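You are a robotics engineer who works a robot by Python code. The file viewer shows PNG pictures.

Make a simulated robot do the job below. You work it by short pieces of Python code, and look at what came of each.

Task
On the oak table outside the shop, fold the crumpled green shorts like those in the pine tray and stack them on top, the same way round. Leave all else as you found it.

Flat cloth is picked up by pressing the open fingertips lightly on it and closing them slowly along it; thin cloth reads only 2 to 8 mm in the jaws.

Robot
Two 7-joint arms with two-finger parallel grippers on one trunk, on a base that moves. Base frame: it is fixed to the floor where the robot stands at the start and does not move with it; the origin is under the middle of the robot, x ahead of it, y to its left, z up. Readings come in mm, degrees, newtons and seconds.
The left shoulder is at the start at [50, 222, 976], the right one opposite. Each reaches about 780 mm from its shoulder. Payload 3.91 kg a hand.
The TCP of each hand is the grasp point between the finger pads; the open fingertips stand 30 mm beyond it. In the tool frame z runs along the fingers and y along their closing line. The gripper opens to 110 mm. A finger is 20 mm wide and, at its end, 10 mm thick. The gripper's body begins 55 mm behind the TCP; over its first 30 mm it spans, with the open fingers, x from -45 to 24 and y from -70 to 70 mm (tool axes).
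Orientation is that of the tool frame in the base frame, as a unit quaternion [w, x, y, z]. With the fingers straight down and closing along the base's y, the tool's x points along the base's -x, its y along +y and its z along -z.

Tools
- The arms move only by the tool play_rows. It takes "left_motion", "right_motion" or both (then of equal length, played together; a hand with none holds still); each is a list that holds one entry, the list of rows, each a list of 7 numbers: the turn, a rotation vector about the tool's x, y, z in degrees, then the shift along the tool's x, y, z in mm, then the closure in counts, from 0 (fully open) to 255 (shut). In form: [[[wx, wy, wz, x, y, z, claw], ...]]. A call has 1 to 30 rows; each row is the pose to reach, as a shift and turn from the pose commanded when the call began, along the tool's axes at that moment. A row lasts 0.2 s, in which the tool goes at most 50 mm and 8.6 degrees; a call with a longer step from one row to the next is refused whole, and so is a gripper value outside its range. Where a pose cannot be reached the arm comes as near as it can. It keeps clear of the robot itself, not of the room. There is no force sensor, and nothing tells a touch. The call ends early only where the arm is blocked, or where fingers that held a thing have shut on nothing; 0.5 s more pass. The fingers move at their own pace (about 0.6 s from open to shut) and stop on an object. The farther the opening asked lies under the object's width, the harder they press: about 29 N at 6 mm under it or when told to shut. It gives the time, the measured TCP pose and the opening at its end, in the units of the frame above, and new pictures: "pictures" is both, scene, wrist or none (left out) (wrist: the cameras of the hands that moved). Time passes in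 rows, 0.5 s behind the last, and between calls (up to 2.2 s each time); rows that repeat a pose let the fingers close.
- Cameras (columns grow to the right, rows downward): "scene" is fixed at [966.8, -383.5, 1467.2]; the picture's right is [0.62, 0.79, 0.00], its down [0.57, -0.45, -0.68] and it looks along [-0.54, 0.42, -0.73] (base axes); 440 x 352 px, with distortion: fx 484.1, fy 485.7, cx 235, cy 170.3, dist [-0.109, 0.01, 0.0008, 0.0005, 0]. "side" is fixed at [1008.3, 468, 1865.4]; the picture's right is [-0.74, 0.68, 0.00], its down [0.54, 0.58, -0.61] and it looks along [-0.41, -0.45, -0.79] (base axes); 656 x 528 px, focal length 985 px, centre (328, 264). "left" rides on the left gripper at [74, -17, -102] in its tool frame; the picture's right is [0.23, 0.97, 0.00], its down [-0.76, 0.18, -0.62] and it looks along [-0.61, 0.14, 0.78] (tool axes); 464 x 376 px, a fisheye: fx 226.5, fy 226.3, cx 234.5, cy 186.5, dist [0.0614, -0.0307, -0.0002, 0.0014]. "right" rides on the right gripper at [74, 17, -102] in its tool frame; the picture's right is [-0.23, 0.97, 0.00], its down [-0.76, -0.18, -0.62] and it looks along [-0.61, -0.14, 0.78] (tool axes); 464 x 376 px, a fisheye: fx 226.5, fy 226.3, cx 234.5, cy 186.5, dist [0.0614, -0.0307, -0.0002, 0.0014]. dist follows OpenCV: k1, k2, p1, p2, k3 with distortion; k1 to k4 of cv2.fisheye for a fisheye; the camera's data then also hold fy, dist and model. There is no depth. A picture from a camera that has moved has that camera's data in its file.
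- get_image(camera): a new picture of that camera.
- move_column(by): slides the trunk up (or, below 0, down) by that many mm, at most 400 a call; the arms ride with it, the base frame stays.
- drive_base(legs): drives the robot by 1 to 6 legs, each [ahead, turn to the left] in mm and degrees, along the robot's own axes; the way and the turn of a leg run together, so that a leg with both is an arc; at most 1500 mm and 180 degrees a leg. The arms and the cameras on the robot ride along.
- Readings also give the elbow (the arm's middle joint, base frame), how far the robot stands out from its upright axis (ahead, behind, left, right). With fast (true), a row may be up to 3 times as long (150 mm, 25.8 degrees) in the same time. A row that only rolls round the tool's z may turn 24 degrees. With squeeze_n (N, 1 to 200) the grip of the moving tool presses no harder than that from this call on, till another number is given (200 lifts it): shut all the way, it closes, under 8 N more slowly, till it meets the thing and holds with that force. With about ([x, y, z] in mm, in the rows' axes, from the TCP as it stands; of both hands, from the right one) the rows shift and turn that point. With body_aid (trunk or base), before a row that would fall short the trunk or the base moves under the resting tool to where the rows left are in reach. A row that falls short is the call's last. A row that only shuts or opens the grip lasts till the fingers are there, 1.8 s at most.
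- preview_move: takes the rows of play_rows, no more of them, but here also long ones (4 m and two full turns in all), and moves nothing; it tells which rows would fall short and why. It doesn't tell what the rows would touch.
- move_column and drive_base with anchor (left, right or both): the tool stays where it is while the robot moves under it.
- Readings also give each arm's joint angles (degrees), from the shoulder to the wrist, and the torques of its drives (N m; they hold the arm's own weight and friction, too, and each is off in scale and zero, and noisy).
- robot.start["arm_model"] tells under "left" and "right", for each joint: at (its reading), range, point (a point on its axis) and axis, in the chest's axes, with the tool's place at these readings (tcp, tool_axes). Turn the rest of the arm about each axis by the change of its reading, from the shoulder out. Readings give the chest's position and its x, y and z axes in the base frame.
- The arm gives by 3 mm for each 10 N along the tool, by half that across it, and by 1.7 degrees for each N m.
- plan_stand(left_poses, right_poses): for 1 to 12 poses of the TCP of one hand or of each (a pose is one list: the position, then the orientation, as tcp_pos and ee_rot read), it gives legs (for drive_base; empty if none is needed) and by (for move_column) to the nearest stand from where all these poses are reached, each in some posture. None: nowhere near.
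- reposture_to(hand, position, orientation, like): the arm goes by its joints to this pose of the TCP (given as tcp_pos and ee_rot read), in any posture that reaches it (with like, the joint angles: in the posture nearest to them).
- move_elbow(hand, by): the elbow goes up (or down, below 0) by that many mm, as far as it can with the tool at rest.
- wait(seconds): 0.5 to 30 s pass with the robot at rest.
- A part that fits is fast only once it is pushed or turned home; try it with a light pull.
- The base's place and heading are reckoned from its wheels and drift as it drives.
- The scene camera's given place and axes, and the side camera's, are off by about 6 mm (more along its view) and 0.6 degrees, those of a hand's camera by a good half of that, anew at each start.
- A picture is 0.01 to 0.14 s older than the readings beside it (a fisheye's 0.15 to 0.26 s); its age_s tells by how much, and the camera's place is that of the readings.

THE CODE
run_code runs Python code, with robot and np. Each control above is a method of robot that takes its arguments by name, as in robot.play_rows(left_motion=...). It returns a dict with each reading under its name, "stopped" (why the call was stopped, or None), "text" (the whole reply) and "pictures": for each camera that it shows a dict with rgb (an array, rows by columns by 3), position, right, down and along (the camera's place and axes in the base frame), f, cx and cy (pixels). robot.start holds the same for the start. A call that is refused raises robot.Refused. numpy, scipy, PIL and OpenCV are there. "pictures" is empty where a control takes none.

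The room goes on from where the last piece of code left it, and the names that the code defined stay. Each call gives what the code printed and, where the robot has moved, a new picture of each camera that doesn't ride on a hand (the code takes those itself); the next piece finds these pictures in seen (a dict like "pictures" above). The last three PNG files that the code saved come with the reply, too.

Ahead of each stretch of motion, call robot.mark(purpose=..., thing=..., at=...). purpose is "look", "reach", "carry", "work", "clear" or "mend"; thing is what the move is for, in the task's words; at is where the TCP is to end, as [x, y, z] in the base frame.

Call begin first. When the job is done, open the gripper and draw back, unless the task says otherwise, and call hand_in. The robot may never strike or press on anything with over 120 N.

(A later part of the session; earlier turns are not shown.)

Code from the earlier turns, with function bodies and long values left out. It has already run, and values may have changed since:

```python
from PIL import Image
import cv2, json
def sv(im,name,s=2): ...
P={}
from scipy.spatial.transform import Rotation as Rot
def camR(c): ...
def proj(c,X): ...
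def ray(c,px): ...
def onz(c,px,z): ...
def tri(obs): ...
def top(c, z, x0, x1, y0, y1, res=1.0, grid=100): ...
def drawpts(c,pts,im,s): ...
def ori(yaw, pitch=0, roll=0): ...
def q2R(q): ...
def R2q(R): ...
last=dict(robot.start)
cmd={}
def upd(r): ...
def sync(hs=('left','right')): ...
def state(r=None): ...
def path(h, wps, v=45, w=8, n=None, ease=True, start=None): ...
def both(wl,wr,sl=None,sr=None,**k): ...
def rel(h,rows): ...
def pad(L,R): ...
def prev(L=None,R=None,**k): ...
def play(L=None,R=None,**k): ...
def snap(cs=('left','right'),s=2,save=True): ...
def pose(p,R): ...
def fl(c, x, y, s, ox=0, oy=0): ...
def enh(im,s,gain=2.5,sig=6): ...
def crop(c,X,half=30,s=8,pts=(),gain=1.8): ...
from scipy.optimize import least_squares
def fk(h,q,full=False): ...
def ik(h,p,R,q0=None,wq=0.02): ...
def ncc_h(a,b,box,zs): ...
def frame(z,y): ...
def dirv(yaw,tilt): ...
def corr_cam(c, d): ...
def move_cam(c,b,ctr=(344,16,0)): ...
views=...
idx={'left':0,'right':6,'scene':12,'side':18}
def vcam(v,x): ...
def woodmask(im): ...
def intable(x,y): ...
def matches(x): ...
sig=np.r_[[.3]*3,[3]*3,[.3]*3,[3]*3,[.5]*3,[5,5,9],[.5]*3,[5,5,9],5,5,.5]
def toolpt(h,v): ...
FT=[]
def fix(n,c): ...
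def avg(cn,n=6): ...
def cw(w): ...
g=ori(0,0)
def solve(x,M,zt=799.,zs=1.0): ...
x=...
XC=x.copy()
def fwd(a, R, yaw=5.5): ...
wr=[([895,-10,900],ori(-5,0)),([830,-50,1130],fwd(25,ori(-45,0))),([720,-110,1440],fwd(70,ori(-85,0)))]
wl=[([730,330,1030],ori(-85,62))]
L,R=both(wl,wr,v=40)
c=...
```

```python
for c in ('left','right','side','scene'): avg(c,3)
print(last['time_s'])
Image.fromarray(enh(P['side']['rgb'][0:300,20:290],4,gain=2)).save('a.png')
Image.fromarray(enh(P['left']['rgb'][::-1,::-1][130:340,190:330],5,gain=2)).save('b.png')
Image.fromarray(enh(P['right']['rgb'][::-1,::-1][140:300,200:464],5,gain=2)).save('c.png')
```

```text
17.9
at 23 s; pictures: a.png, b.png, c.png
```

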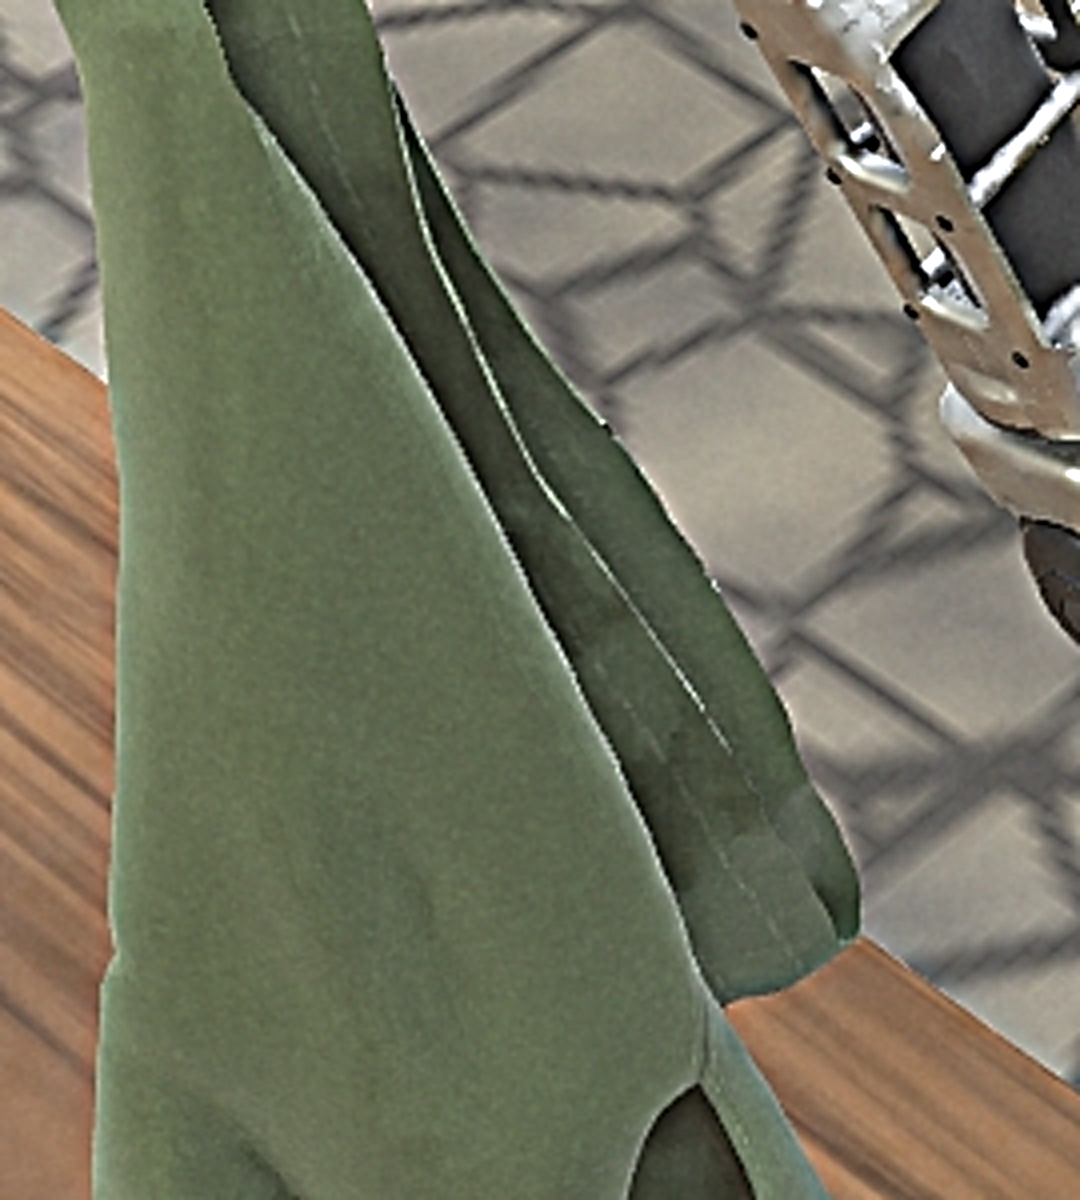

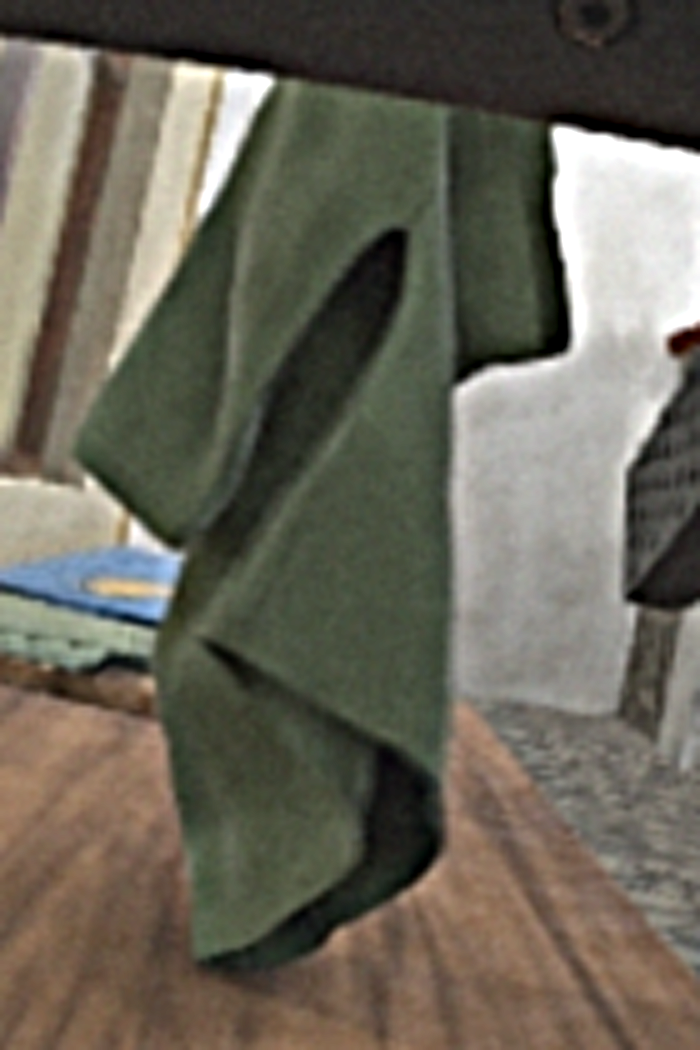

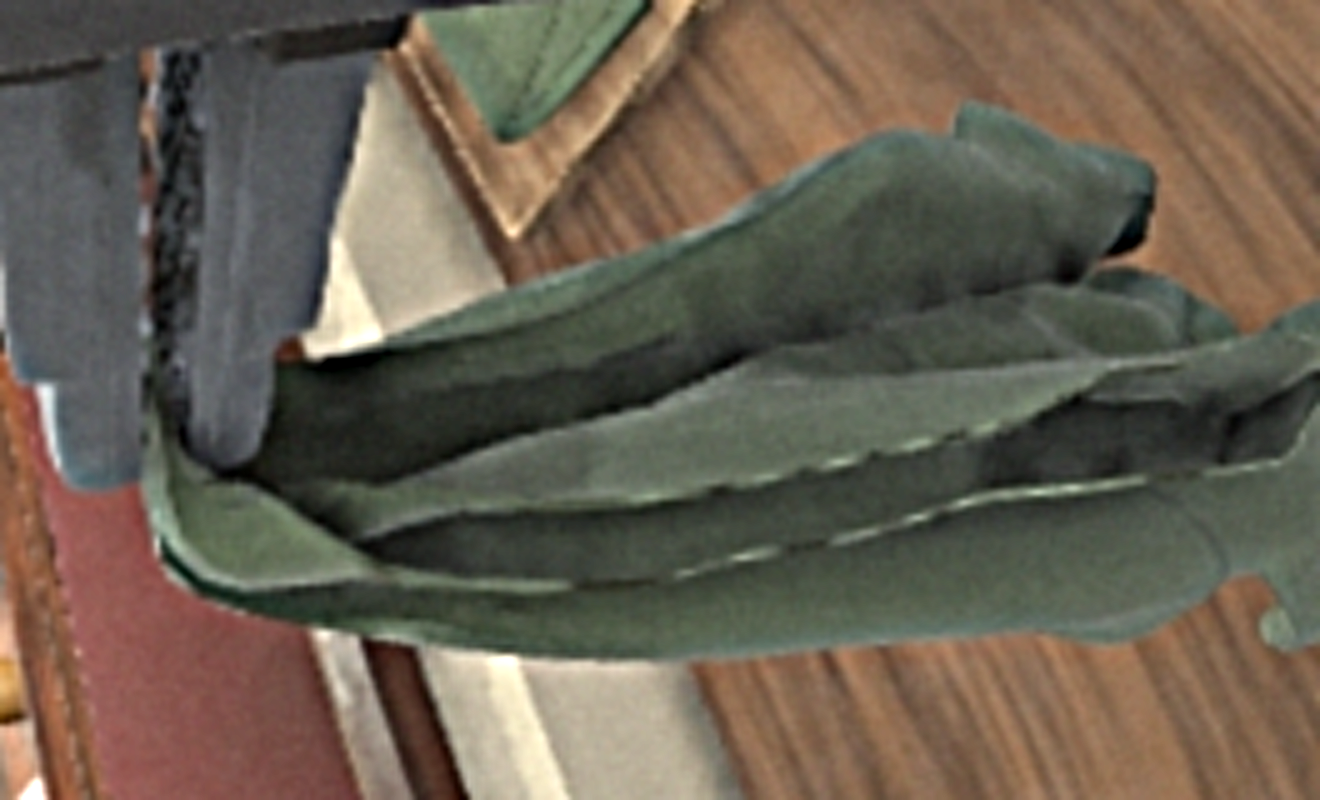

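```python
sd,lc,rc=P['side'],P['left'],P['right']
def up(x,y,s,ox=0,oy=0): return ((x+.5)/s-.5+ox,(y+.5)/s-.5+oy)
C2,e=tri([(sd,up(858,938,4,20,0)),(lc,fl(lc,568,350,5,190,130))]); print(C2,e)
def online(cA,pA1,pA2,cB,pB):
    n=np.cross(ray(cA,pA1),ray(cA,pA2)); d=ray(cB,pB); o=np.array(cB['position']); return o+d*((np.array(cA['position'])-o)@n)/(d@n)
print('lower edge',online(lc,fl(lc,568,350,5,190,130),fl(lc,470,368,5,190,130),sd,up(770,992,4,20,0)),online(lc,fl(lc,568,350,5,190,130),fl(lc,455,380,5,190,130),sd,up(725,1004,4,20,0)))
print('waist edge',online(sd,up(858,880,4,20,0),up(710,580,4,20,0),lc,fl(lc,552,140,5,190,130)))
print('hem corner',tri([(sd,up(700,1083,4,20,0)),(lc,fl(lc,400,230,5,190,130))]))
print('lowest',tri([(sd,(204,448)),(lc,fl(lc,195,965,5,190,130))]))
print(proj(rc,C2),proj(P['scene'],C2))
sv(P['side']['rgb'],'a.png',1.5); sv(P['scene']['rgb'],'b.png',2)
```

```text
[ 650.51940455  -57.1842935  1103.03838684] [np.float64(3.4), np.float64(1.5)]
lower edge [ 677.50263413  -64.50881239 1094.07449588] [ 685.9267705   -73.03993779 1088.45516993]
waist edge [ 667.19006306  -68.40117766 1205.28292637]
hem corner (array([ 727.51053468,  -23.52643108, 1138.00354422]), [np.float64(2.4), np.float64(1.0)])
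lowest (array([752.22963747, -28.85146338, 807.95912685]), [np.float64(0.4), np.float64(0.2)])
[[-16.77619377 168.73514768]] [[291.65429166 112.69058872]]
at 23 s; pictures: a.png, b.png
```

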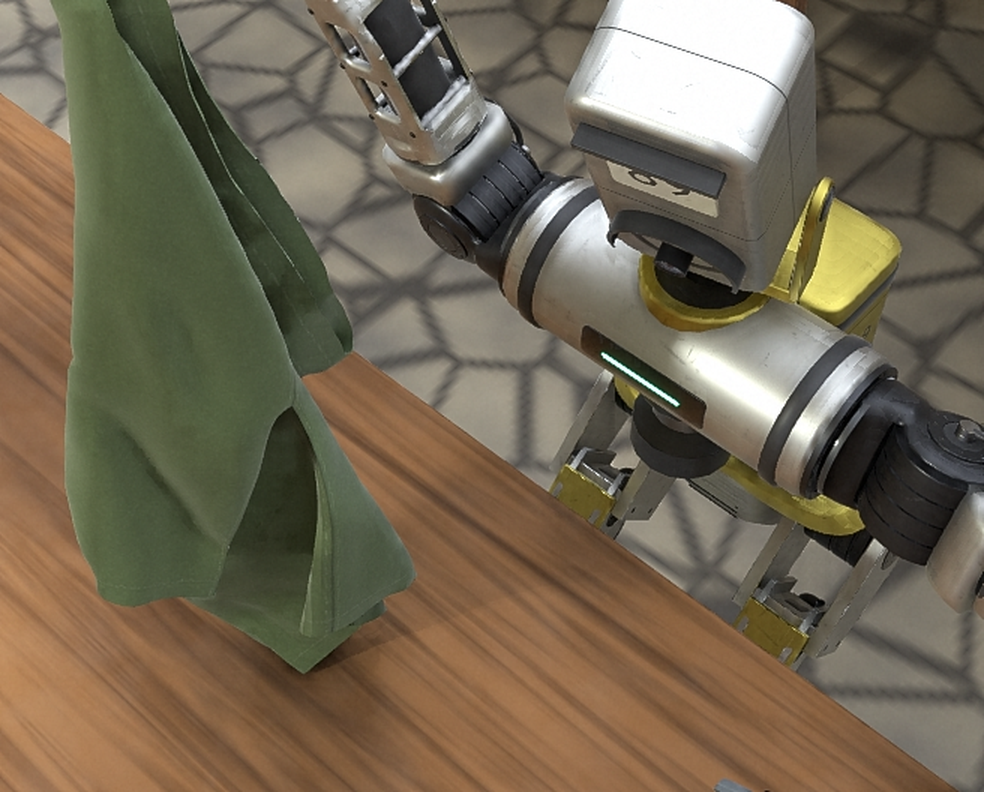

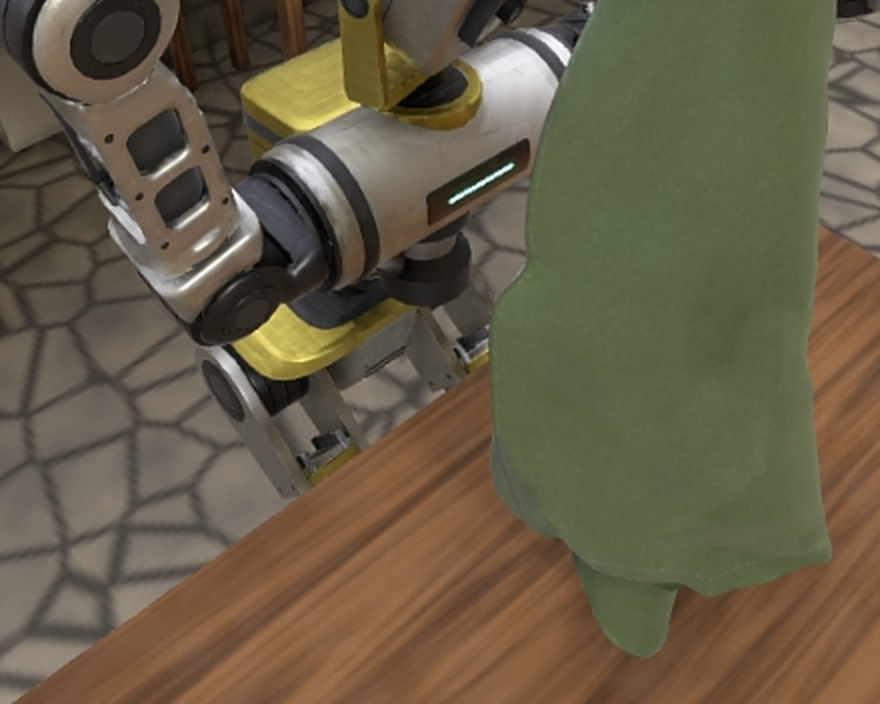

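```python
def rz(a,R): return Rot.from_euler('z',a,degrees=True)*R
def iks(h,M_,step=3):
    q=None
    for i,(p,r_,c_) in enumerate(M_):
        q,e=ik(h,p,r_,q)
        if i%step==0 or i==len(M_)-1: print(h,p.round(),q.round(),round(e,1))
wr=[([805,-90,1438],rz(-22,fwd(76,ori(-85,0))))]
wl=[([680,80,1120],ori(-48,76),cw(80))]
L,R=both(wl,wr,v=35,w=5); prev(L,R); iks('left',L); iks('right',R,9)
```

```text
preview 9 rows: every row is in reach
left [ 727.  314. 1036.] [111.  73. -88.  92. 153. -82. -61.] 0.0
left [ 708.  221. 1069.] [117.  76. -87. 115. 145. -54. -36.] 0.0
left [ 689.  127. 1103.] [133.  66. -93. 131. 112. -33.  15.] 0.0
left [ 680.   80. 1120.] [139.  56. -93. 134.  85. -34.  53.] 0.0
right [ 725. -109. 1440.] [165.  17. -89.  49. -89.  95. -57.] 0.0
right [ 805.  -90. 1438.] [ 159.    1. -101.   32. -102.   90.  -51.] 0.0
at 23 s; pictures: scene, side
```

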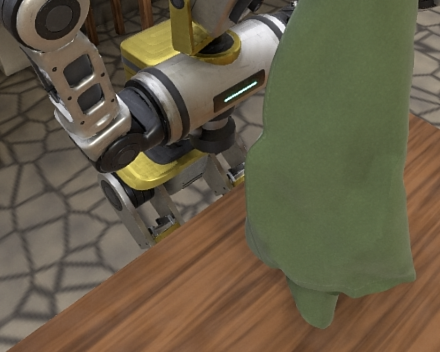

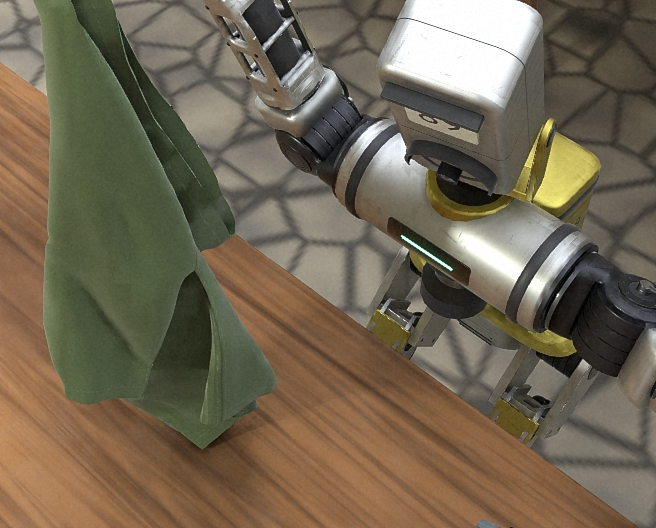

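```python
robot.mark(purpose='reach',thing='second waistband corner of the green shorts',at=[755,-10,1110])
play(L,R)
```

```text
["left joints allow a turn about the tool's z of: [220.0, -120.0]", "right joints allow a turn about the tool's z of: [220.0, -120.0]"]
t 25.8 stopped None base [343.0, 17.8, 5.5] chest [343.5, 15.3, 976.6]
  left [ 680.2   80.1 1120.9] err [0.2 0.1 0.9] 0.3 w 79.2 q [145.2, 55.6, -99.8, 133.9, 85.8, -30.5, 53.1] elb [457.0, 485.0, 1126.0]
  right [ 805.5  -90.3 1438.1] err [ 0.5 -0.3  0.1] 0.1 w 4.3 q [158.6, 0.8, -100.5, 31.3, -102.6, 90.4, -51.7] elb [525.0, -175.0, 1253.0]
at 26 s; pictures: scene, side
```

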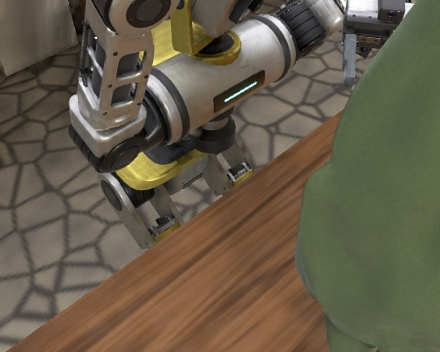

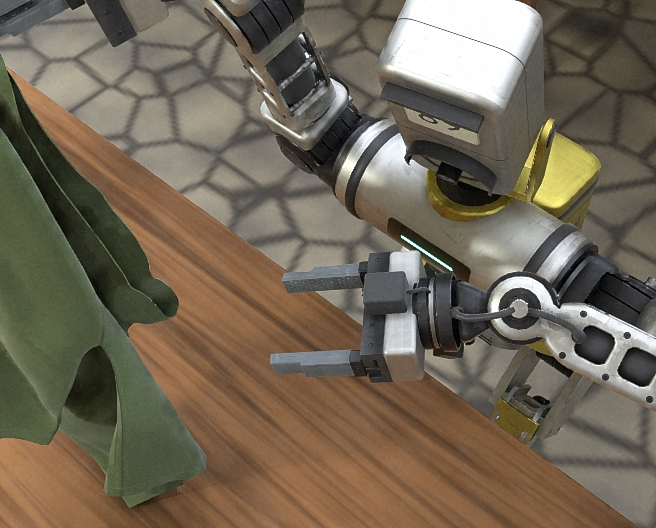

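```python
for c in ('left','side','scene'): avg(c,1)
sv(P['left']['rgb'][::-1,::-1],'a.png',2.5)
Image.fromarray(np.hstack([crop(P[c],[755,-10,1100],half=80,s=4,pts=[[755,-10,1100]]) for c in ('left','side')])).save('b.png')
```

```text
at 28 s; pictures: a.png, b.png
```

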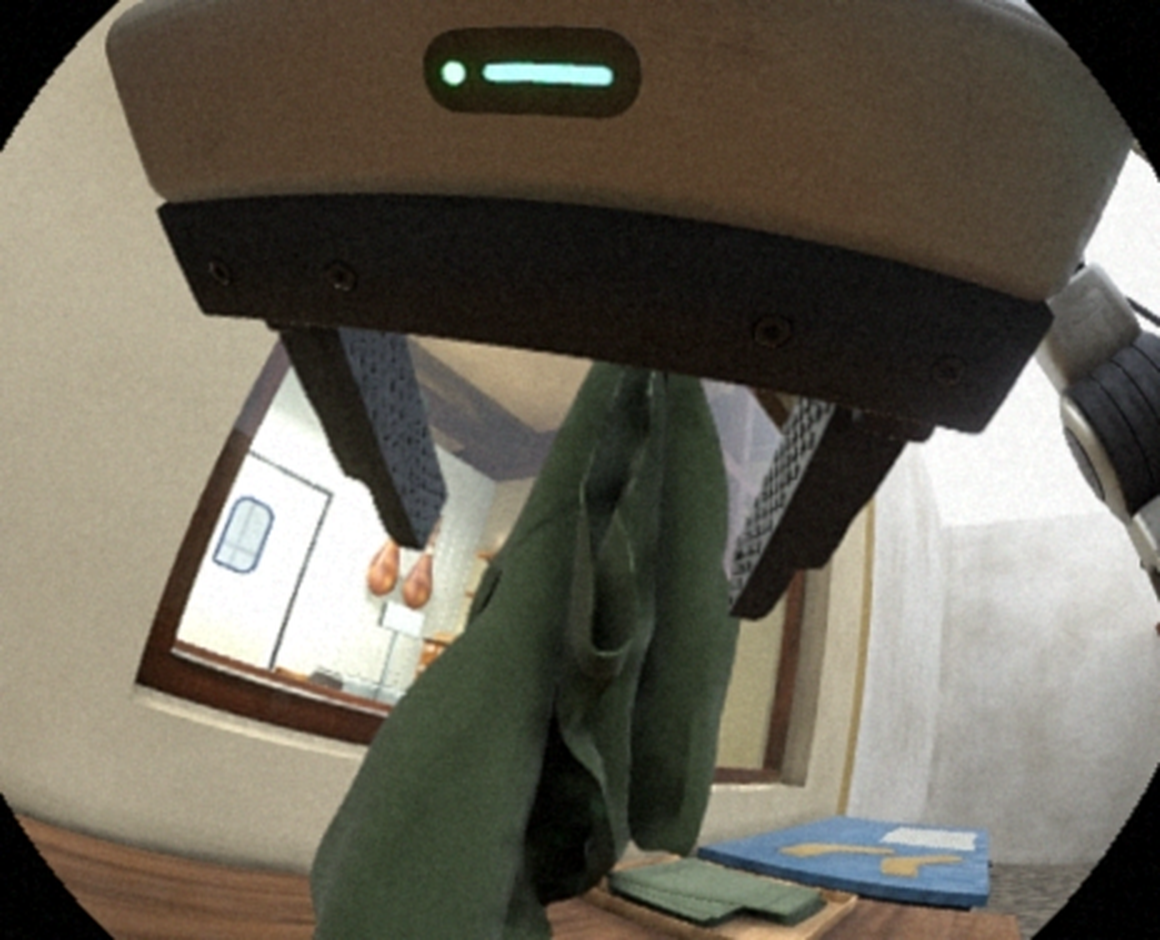

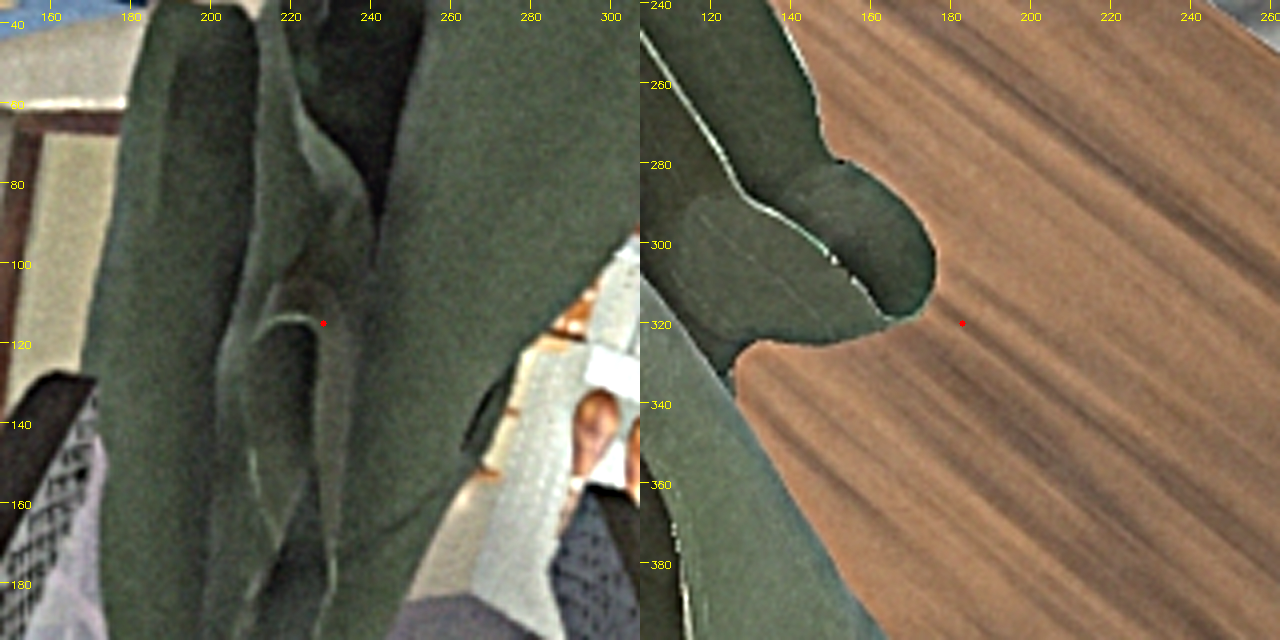

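```python
sd,lc=P['side'],P['left']
C2,e=tri([(sd,(168,319)),(lc,(222,114))]); print(C2,e)
print('seam',online(lc,(222,114),(225,100),sd,(140,325)),online(lc,(222,114),(225,100),sd,(130,326)))
print('near layer edge',online(lc,(226,120),(226,150),sd,(150,303)),online(lc,(226,120),(226,150),sd,(130,289)))
print('far layer edge',online(lc,(211,120),(210,150),sd,(176,302)),online(lc,(211,120),(210,150),sd,(155,280)))
G=cmd['left'][1]; print(G.inv().apply(C2-cmd['left'][0]))
for i in range(1): 
    a=robot.get_image(camera='side')['pictures']['side']
Image.fromarray(np.hstack([crop(c,C2,half=50,s=5,pts=[C2]) for c in (sd,fix('side',a),fix('left',robot.get_image(camera='left')['pictures']['left']))])).save('b.png')
```

```text
[ 762.08643265  -23.42377156 1100.07472193] [np.float64(3.2), np.float64(2.9)]
seam [ 781.50067602  -48.47650761 1076.57720127] [ 788.51298393  -56.08711449 1073.55513224]
near layer edge [ 775.98810652  -26.32425019 1131.33988265] [ 789.18273065  -31.29160648 1160.40060903]
far layer edge [ 748.58560364  -28.55398149 1104.49070533] [ 761.96180206  -34.12589759 1146.30284689]
[-12.54835803  -8.20190332 132.69115701]
at 30 s; pictures: b.png
```

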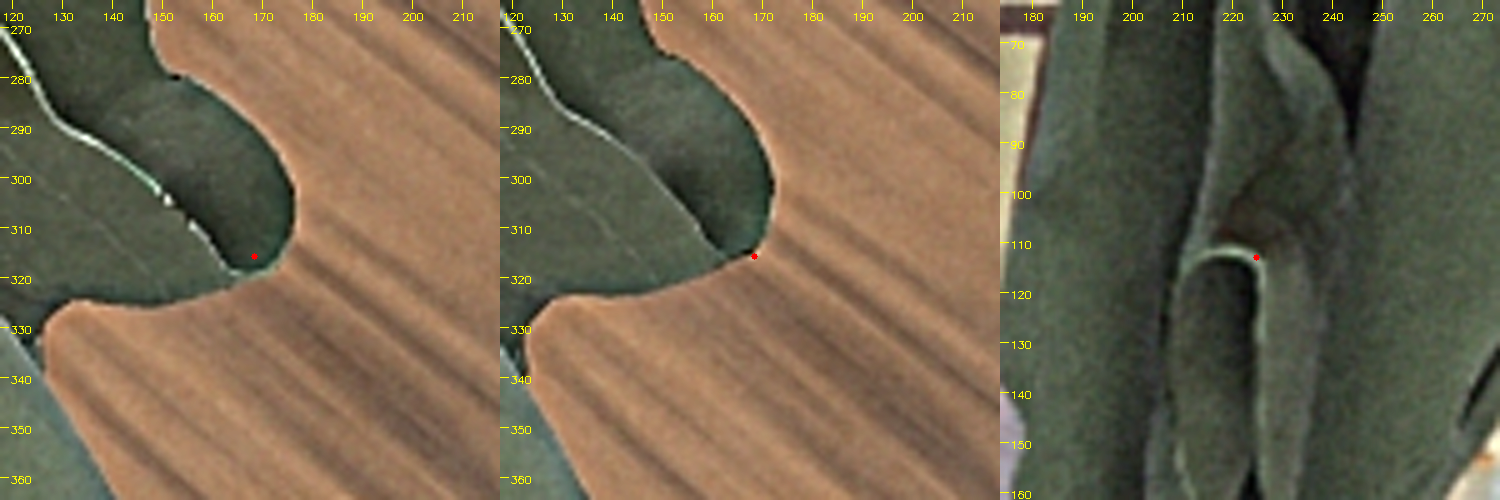

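```python
G=ori(-48,64); C2=np.array([762,-25,1100.])
T=C2+G.apply([-13,0,4]); print(T)
L=path('left',[(T-G.apply([0,0,55]),G,cw(58)),(T,G,cw(58))],v=30,w=5)
prev(L=L); play(L=L)
for c in ('left','side'): avg(c,1)
Image.fromarray(np.hstack([crop(P[c],T,half=80,s=4,pts=[T]) for c in ('left','side')])).save('b.png')
```

```text
[ 768.21890059  -31.90678882 1109.93083801]
preview 6 rows: every row is in reach
["left joints allow a turn about the tool's z of: [210.0, -170.0]"]
t 32.5 stopped None base [343.0, 17.8, 5.5] chest [343.5, 15.3, 976.5]
  left [ 767.6  -31.8 1109.9] err [-0.6  0.1 -0. ] 0.1 w 58.1 q [139.3, 24.2, -101.5, 106.0, 95.6, -33.1, 45.6] elb [546.0, 363.0, 1186.0]
  right [ 805.6  -90.  1437.9] err [ 0.6  0.  -0.1] 0.2 w 4.3 q [158.6, 0.8, -100.5, 31.2, -102.6, 90.4, -51.8] elb [525.0, -175.0, 1252.0]
at 33 s; pictures: scene, side, b.png
```

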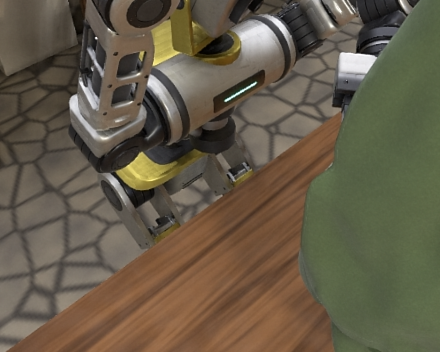

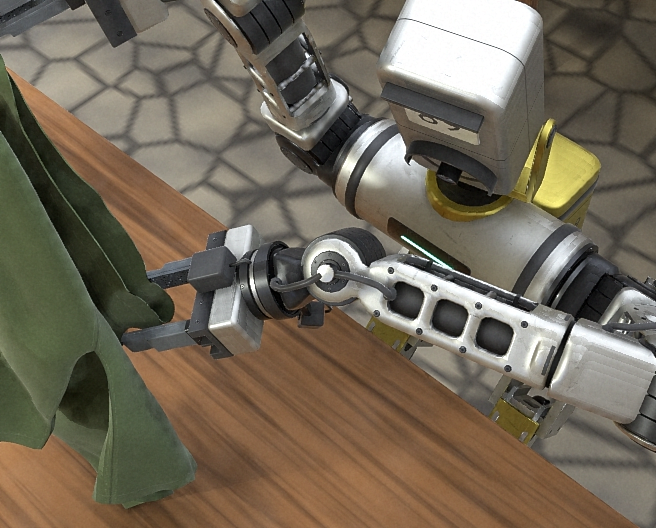

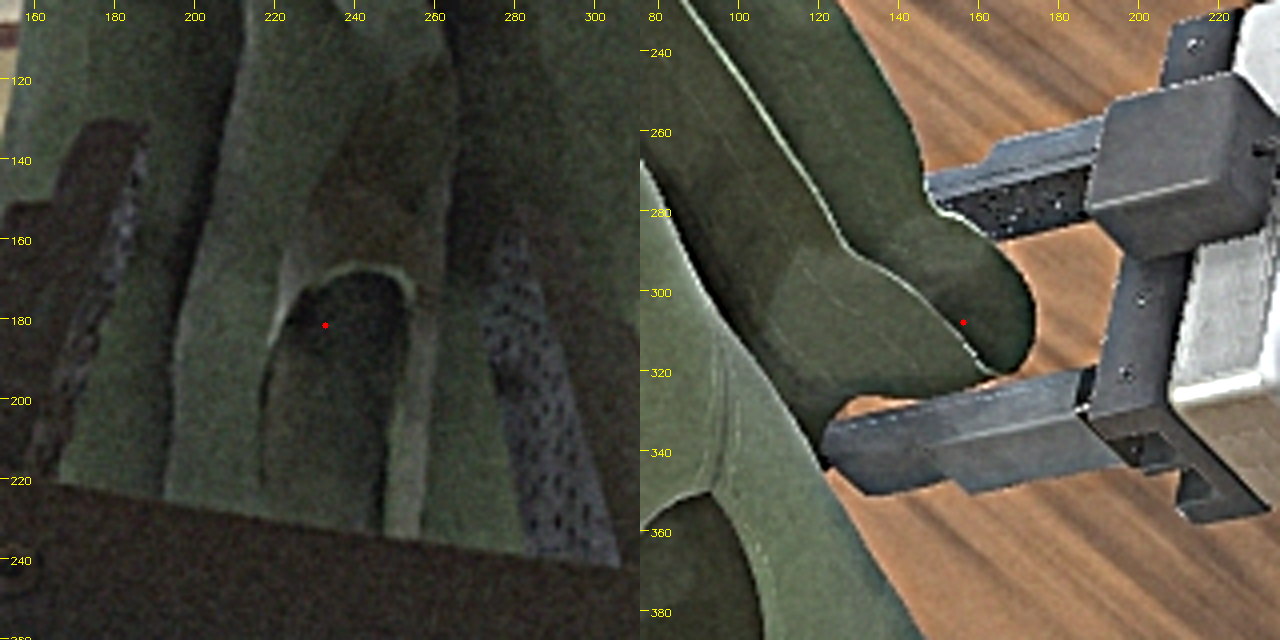

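```python
G=cmd['left'][1]; T=cmd['left'][0]
play(L=[(T,G,cw(30)),(T,G,255),(T,G,255)])
TH=5.5; UU=np.array([np.cos(np.radians(TH)),np.sin(np.radians(TH)),0]); VV=np.array([-UU[1],UU[0],0]); O=np.array([487.,0,0])
def W(u,v,z): return O+u*UU+v*VV+np.array([0,0,z])
def uv(X): X=np.array(X,float); return np.array([(X-O)@UU,(X-O)@VV,X[2]])
vc=60
g=fwd(40,ori(TH-90))
L,R=both([(W(230,vc+166,1345),g)],[(W(230,vc-166,1345),g)],v=35,w=6); prev(L,R); iks('left',L); iks('right',R)
print([int(np.linalg.norm(a[0]+a[1].apply([0,0,15])-b[0]-b[1].apply([0,0,22]))) for a,b in zip(L,R)])
avg('left',1); Image.fromarray(crop(P['left'],T,half=80,s=4)).save('b.png')
```

```text
["left joints allow a turn about the tool's z of: [210.0, -170.0]"]
t 40.3 stopped None base [343.0, 17.8, 5.5] chest [343.5, 15.3, 976.5]
  left [ 768.2  -31.8 1110.4] err [-0.   0.1  0.5] 0.1 w 3.5 q [139.2, 24.2, -101.4, 105.8, 95.8, -33.2, 45.2] elb [546.0, 363.0, 1185.0]
  right [ 805.7  -90.  1438. ] err [0.7 0.  0. ] 0.2 w 4.3 q [158.6, 0.8, -100.5, 31.2, -102.6, 90.4, -51.8] elb [525.0, -175.0, 1252.0]
preview 13 rows: every row is in reach
left [ 765.  -20. 1120.] [139.  26. -99. 105. 101. -37.  38.] 0.0
left [ 747.   49. 1178.] [143.  30. -92.  95. 116. -63.  10.] 0.0
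left [ 728.  119. 1237.] [149.  29. -90.  81. 120. -85. -12.] 0.0
left [ 710.  189. 1296.] [ 156.   26.  -91.   64.  116. -104.  -36.] 0.0
left [ 694.  247. 1345.] [ 161.   21.  -97.   48.  109. -113.  -61.] 0.0
right [ 802.  -90. 1434.] [ 159.    2. -100.   33. -102.   92.  -52.] 0.0
right [ 782.  -88. 1411.] [160.   5. -96.  37. -95.  98. -54.] 0.0
right [ 762.  -86. 1388.] [159.   8. -92.  39. -89. 105. -55.] 0.0
right [ 743.  -85. 1364.] [159.  10. -89.  42. -83. 111. -56.] 0.0
right [ 726.  -83. 1345.] [160.  13. -94.  44. -71. 113. -56.] 0.0
[325, 304, 286, 272, 261, 256, 255, 259, 268, 282, 299, 320, 332]
at 41 s; pictures: scene, side, b.png
```

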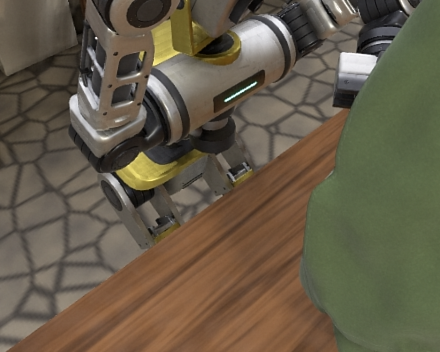

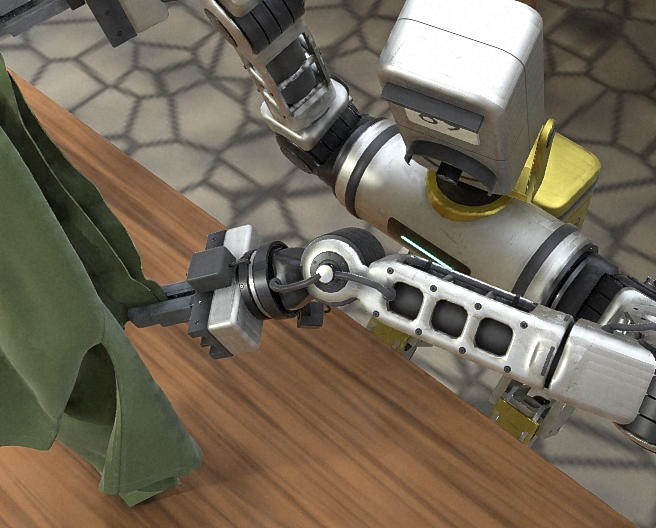

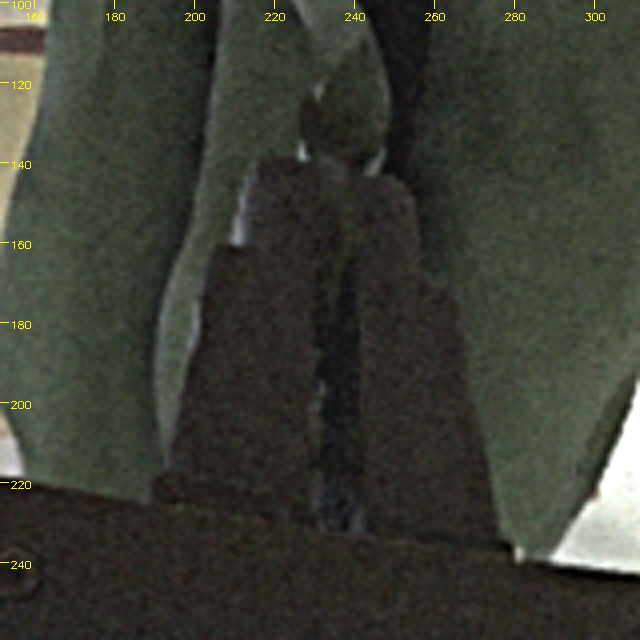

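```python
g=fwd(55,ori(TH-90))
robot.mark(purpose='work',thing='green shorts: spread by the waistband',at=W(215,vc+166,1350).round().tolist())
L,R=both([(W(215,vc+166,1350),g)],[(W(215,vc-166,1350),g)],v=35,w=6); prev(L,R); play(L,R)
```

```text
preview 14 rows: every row is in reach
["left joints allow a turn about the tool's z of: [120.0, -220.0]", "right joints allow a turn about the tool's z of: [220.0, -120.0]"]
t 44.9 stopped None base [343.0, 17.8, 5.5] chest [343.5, 15.4, 977.2]
  left [ 679.2  246.4 1350. ] err [-0.1  0.8  0. ] 0.2 w 3.9 q [163.3, 31.0, -91.2, 68.7, 102.1, -103.3, -51.1] elb [435.0, 384.0, 1231.0]
  right [ 711.8  -84.9 1350.6] err [0.6 0.  0.6] 0.3 w 3.9 q [160.5, 22.4, -86.2, 65.7, -80.5, 104.9, -45.0] elb [516.0, -287.0, 1244.0]
at 45 s; pictures: scene, side
```

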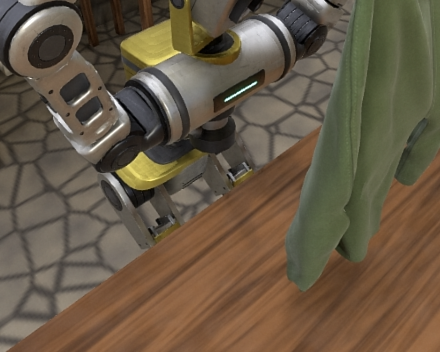

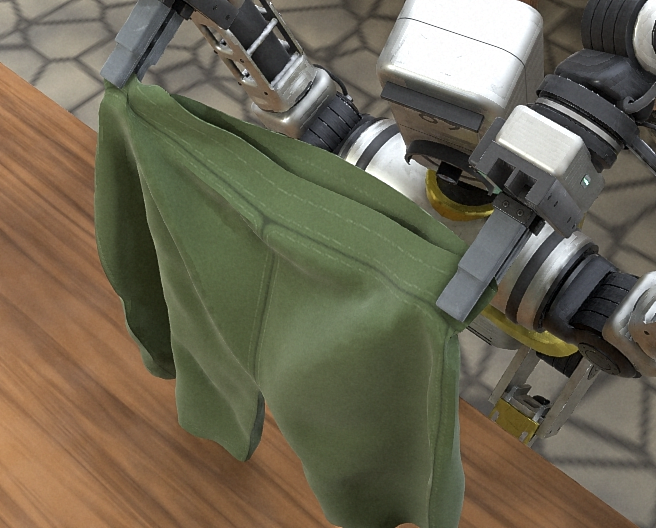

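```python
for c in ('left','right','side','scene'): avg(c,1)
Image.fromarray(np.hstack([cv2.resize(P[c]['rgb'][::-1,::-1],None,fx=1.6,fy=1.6,interpolation=cv2.INTER_CUBIC) for c in ('left','right')])).save('a.png')
sv(P['side']['rgb'],'b.png',1.6); sv(P['scene']['rgb'],'c.png',2)
```

```text
at 47 s; pictures: a.png, b.png, c.png
```

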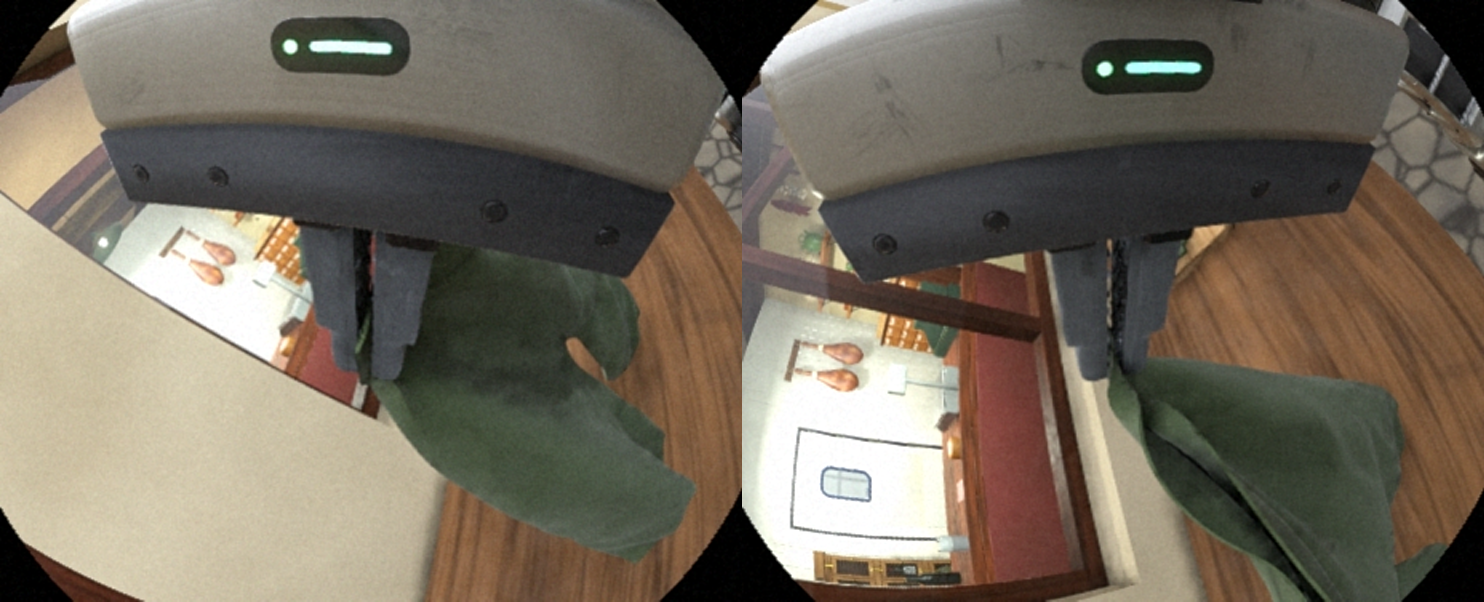

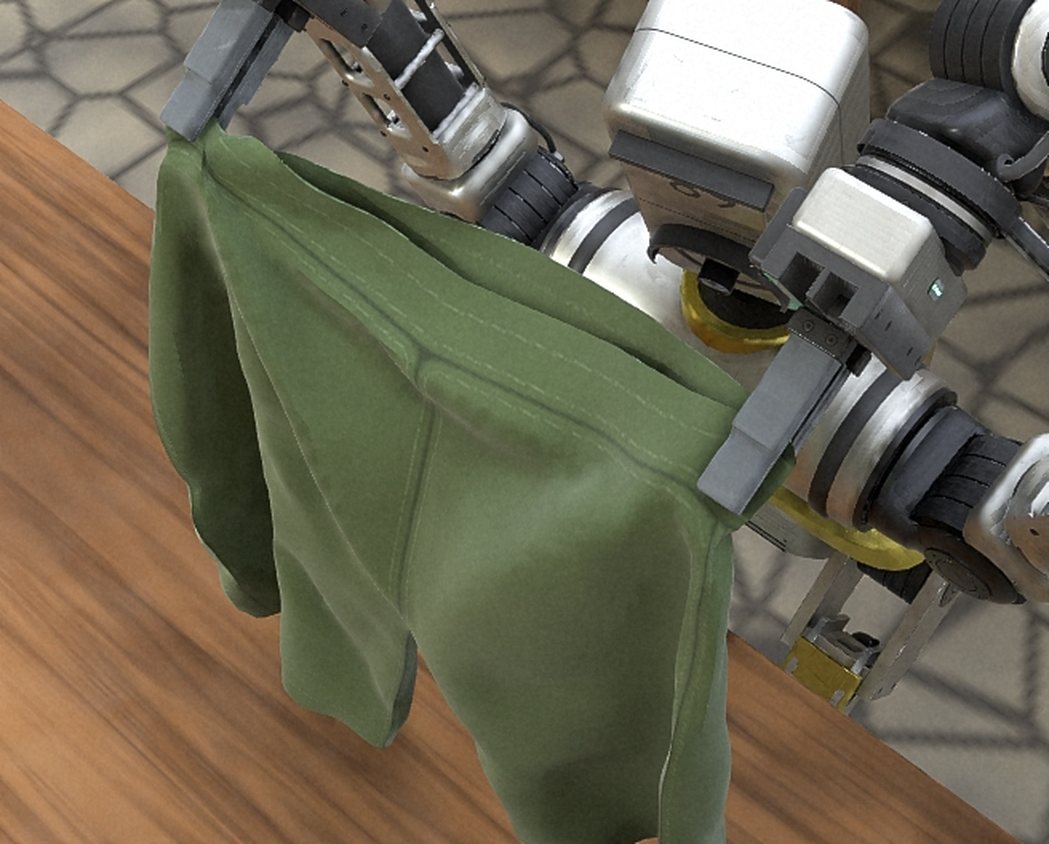

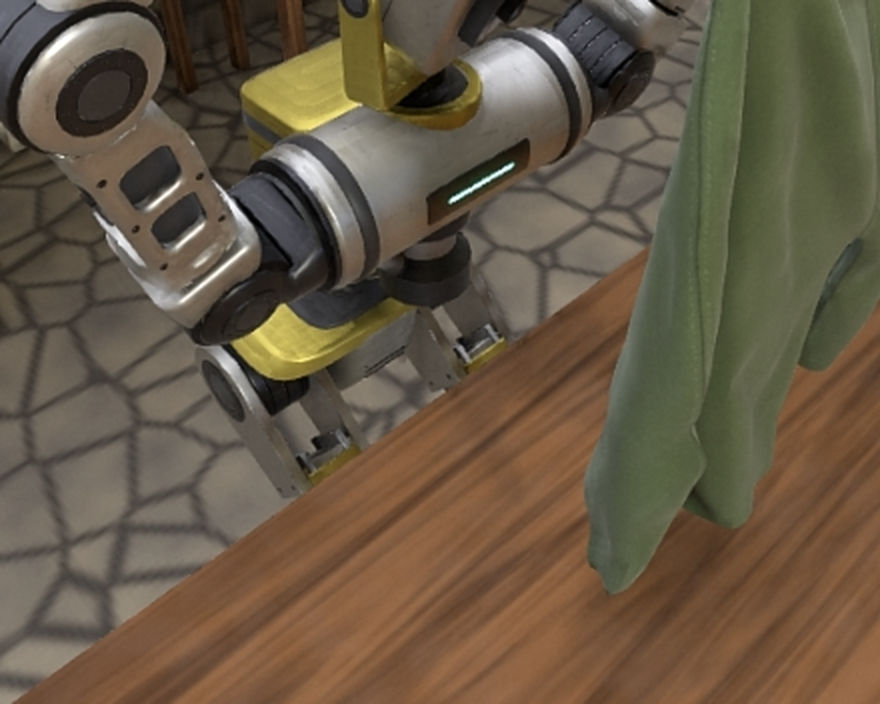

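```python
sd,sc,lc,rc=P['side'],P['scene'],P['left'],P['right']
print('crotch',tri([(sd,up(412,632,1.6)),(lc,fl(lc,570,338,1.6))]))
print('R leg inner hem',tri([(sd,up(385,745,1.6)),(sc,up(742,525,2))]))
print('R leg outer hem',tri([(sd,up(262,616,1.6)),(sc,up(615,595,2))]))
Image.fromarray(enh(sd['rgb'][40:528,70:510],3,gain=1.8)).save('a.png')
Image.fromarray(enh(lc['rgb'][::-1,::-1][140:376,200:464],4,gain=2)).save('b.png')
```

```text
crotch (array([ 748.56104235,   89.40194491, 1080.85245299]), [np.float64(0.8), np.float64(0.4)])
R leg inner hem (array([755.13846651,  32.88380924, 838.23817545]), [np.float64(10.7), np.float64(7.9)])
R leg outer hem (array([753.97864665, -98.79701151, 863.66785661]), [np.float64(3.1), np.float64(2.6)])
at 47 s; pictures: a.png, b.png
```

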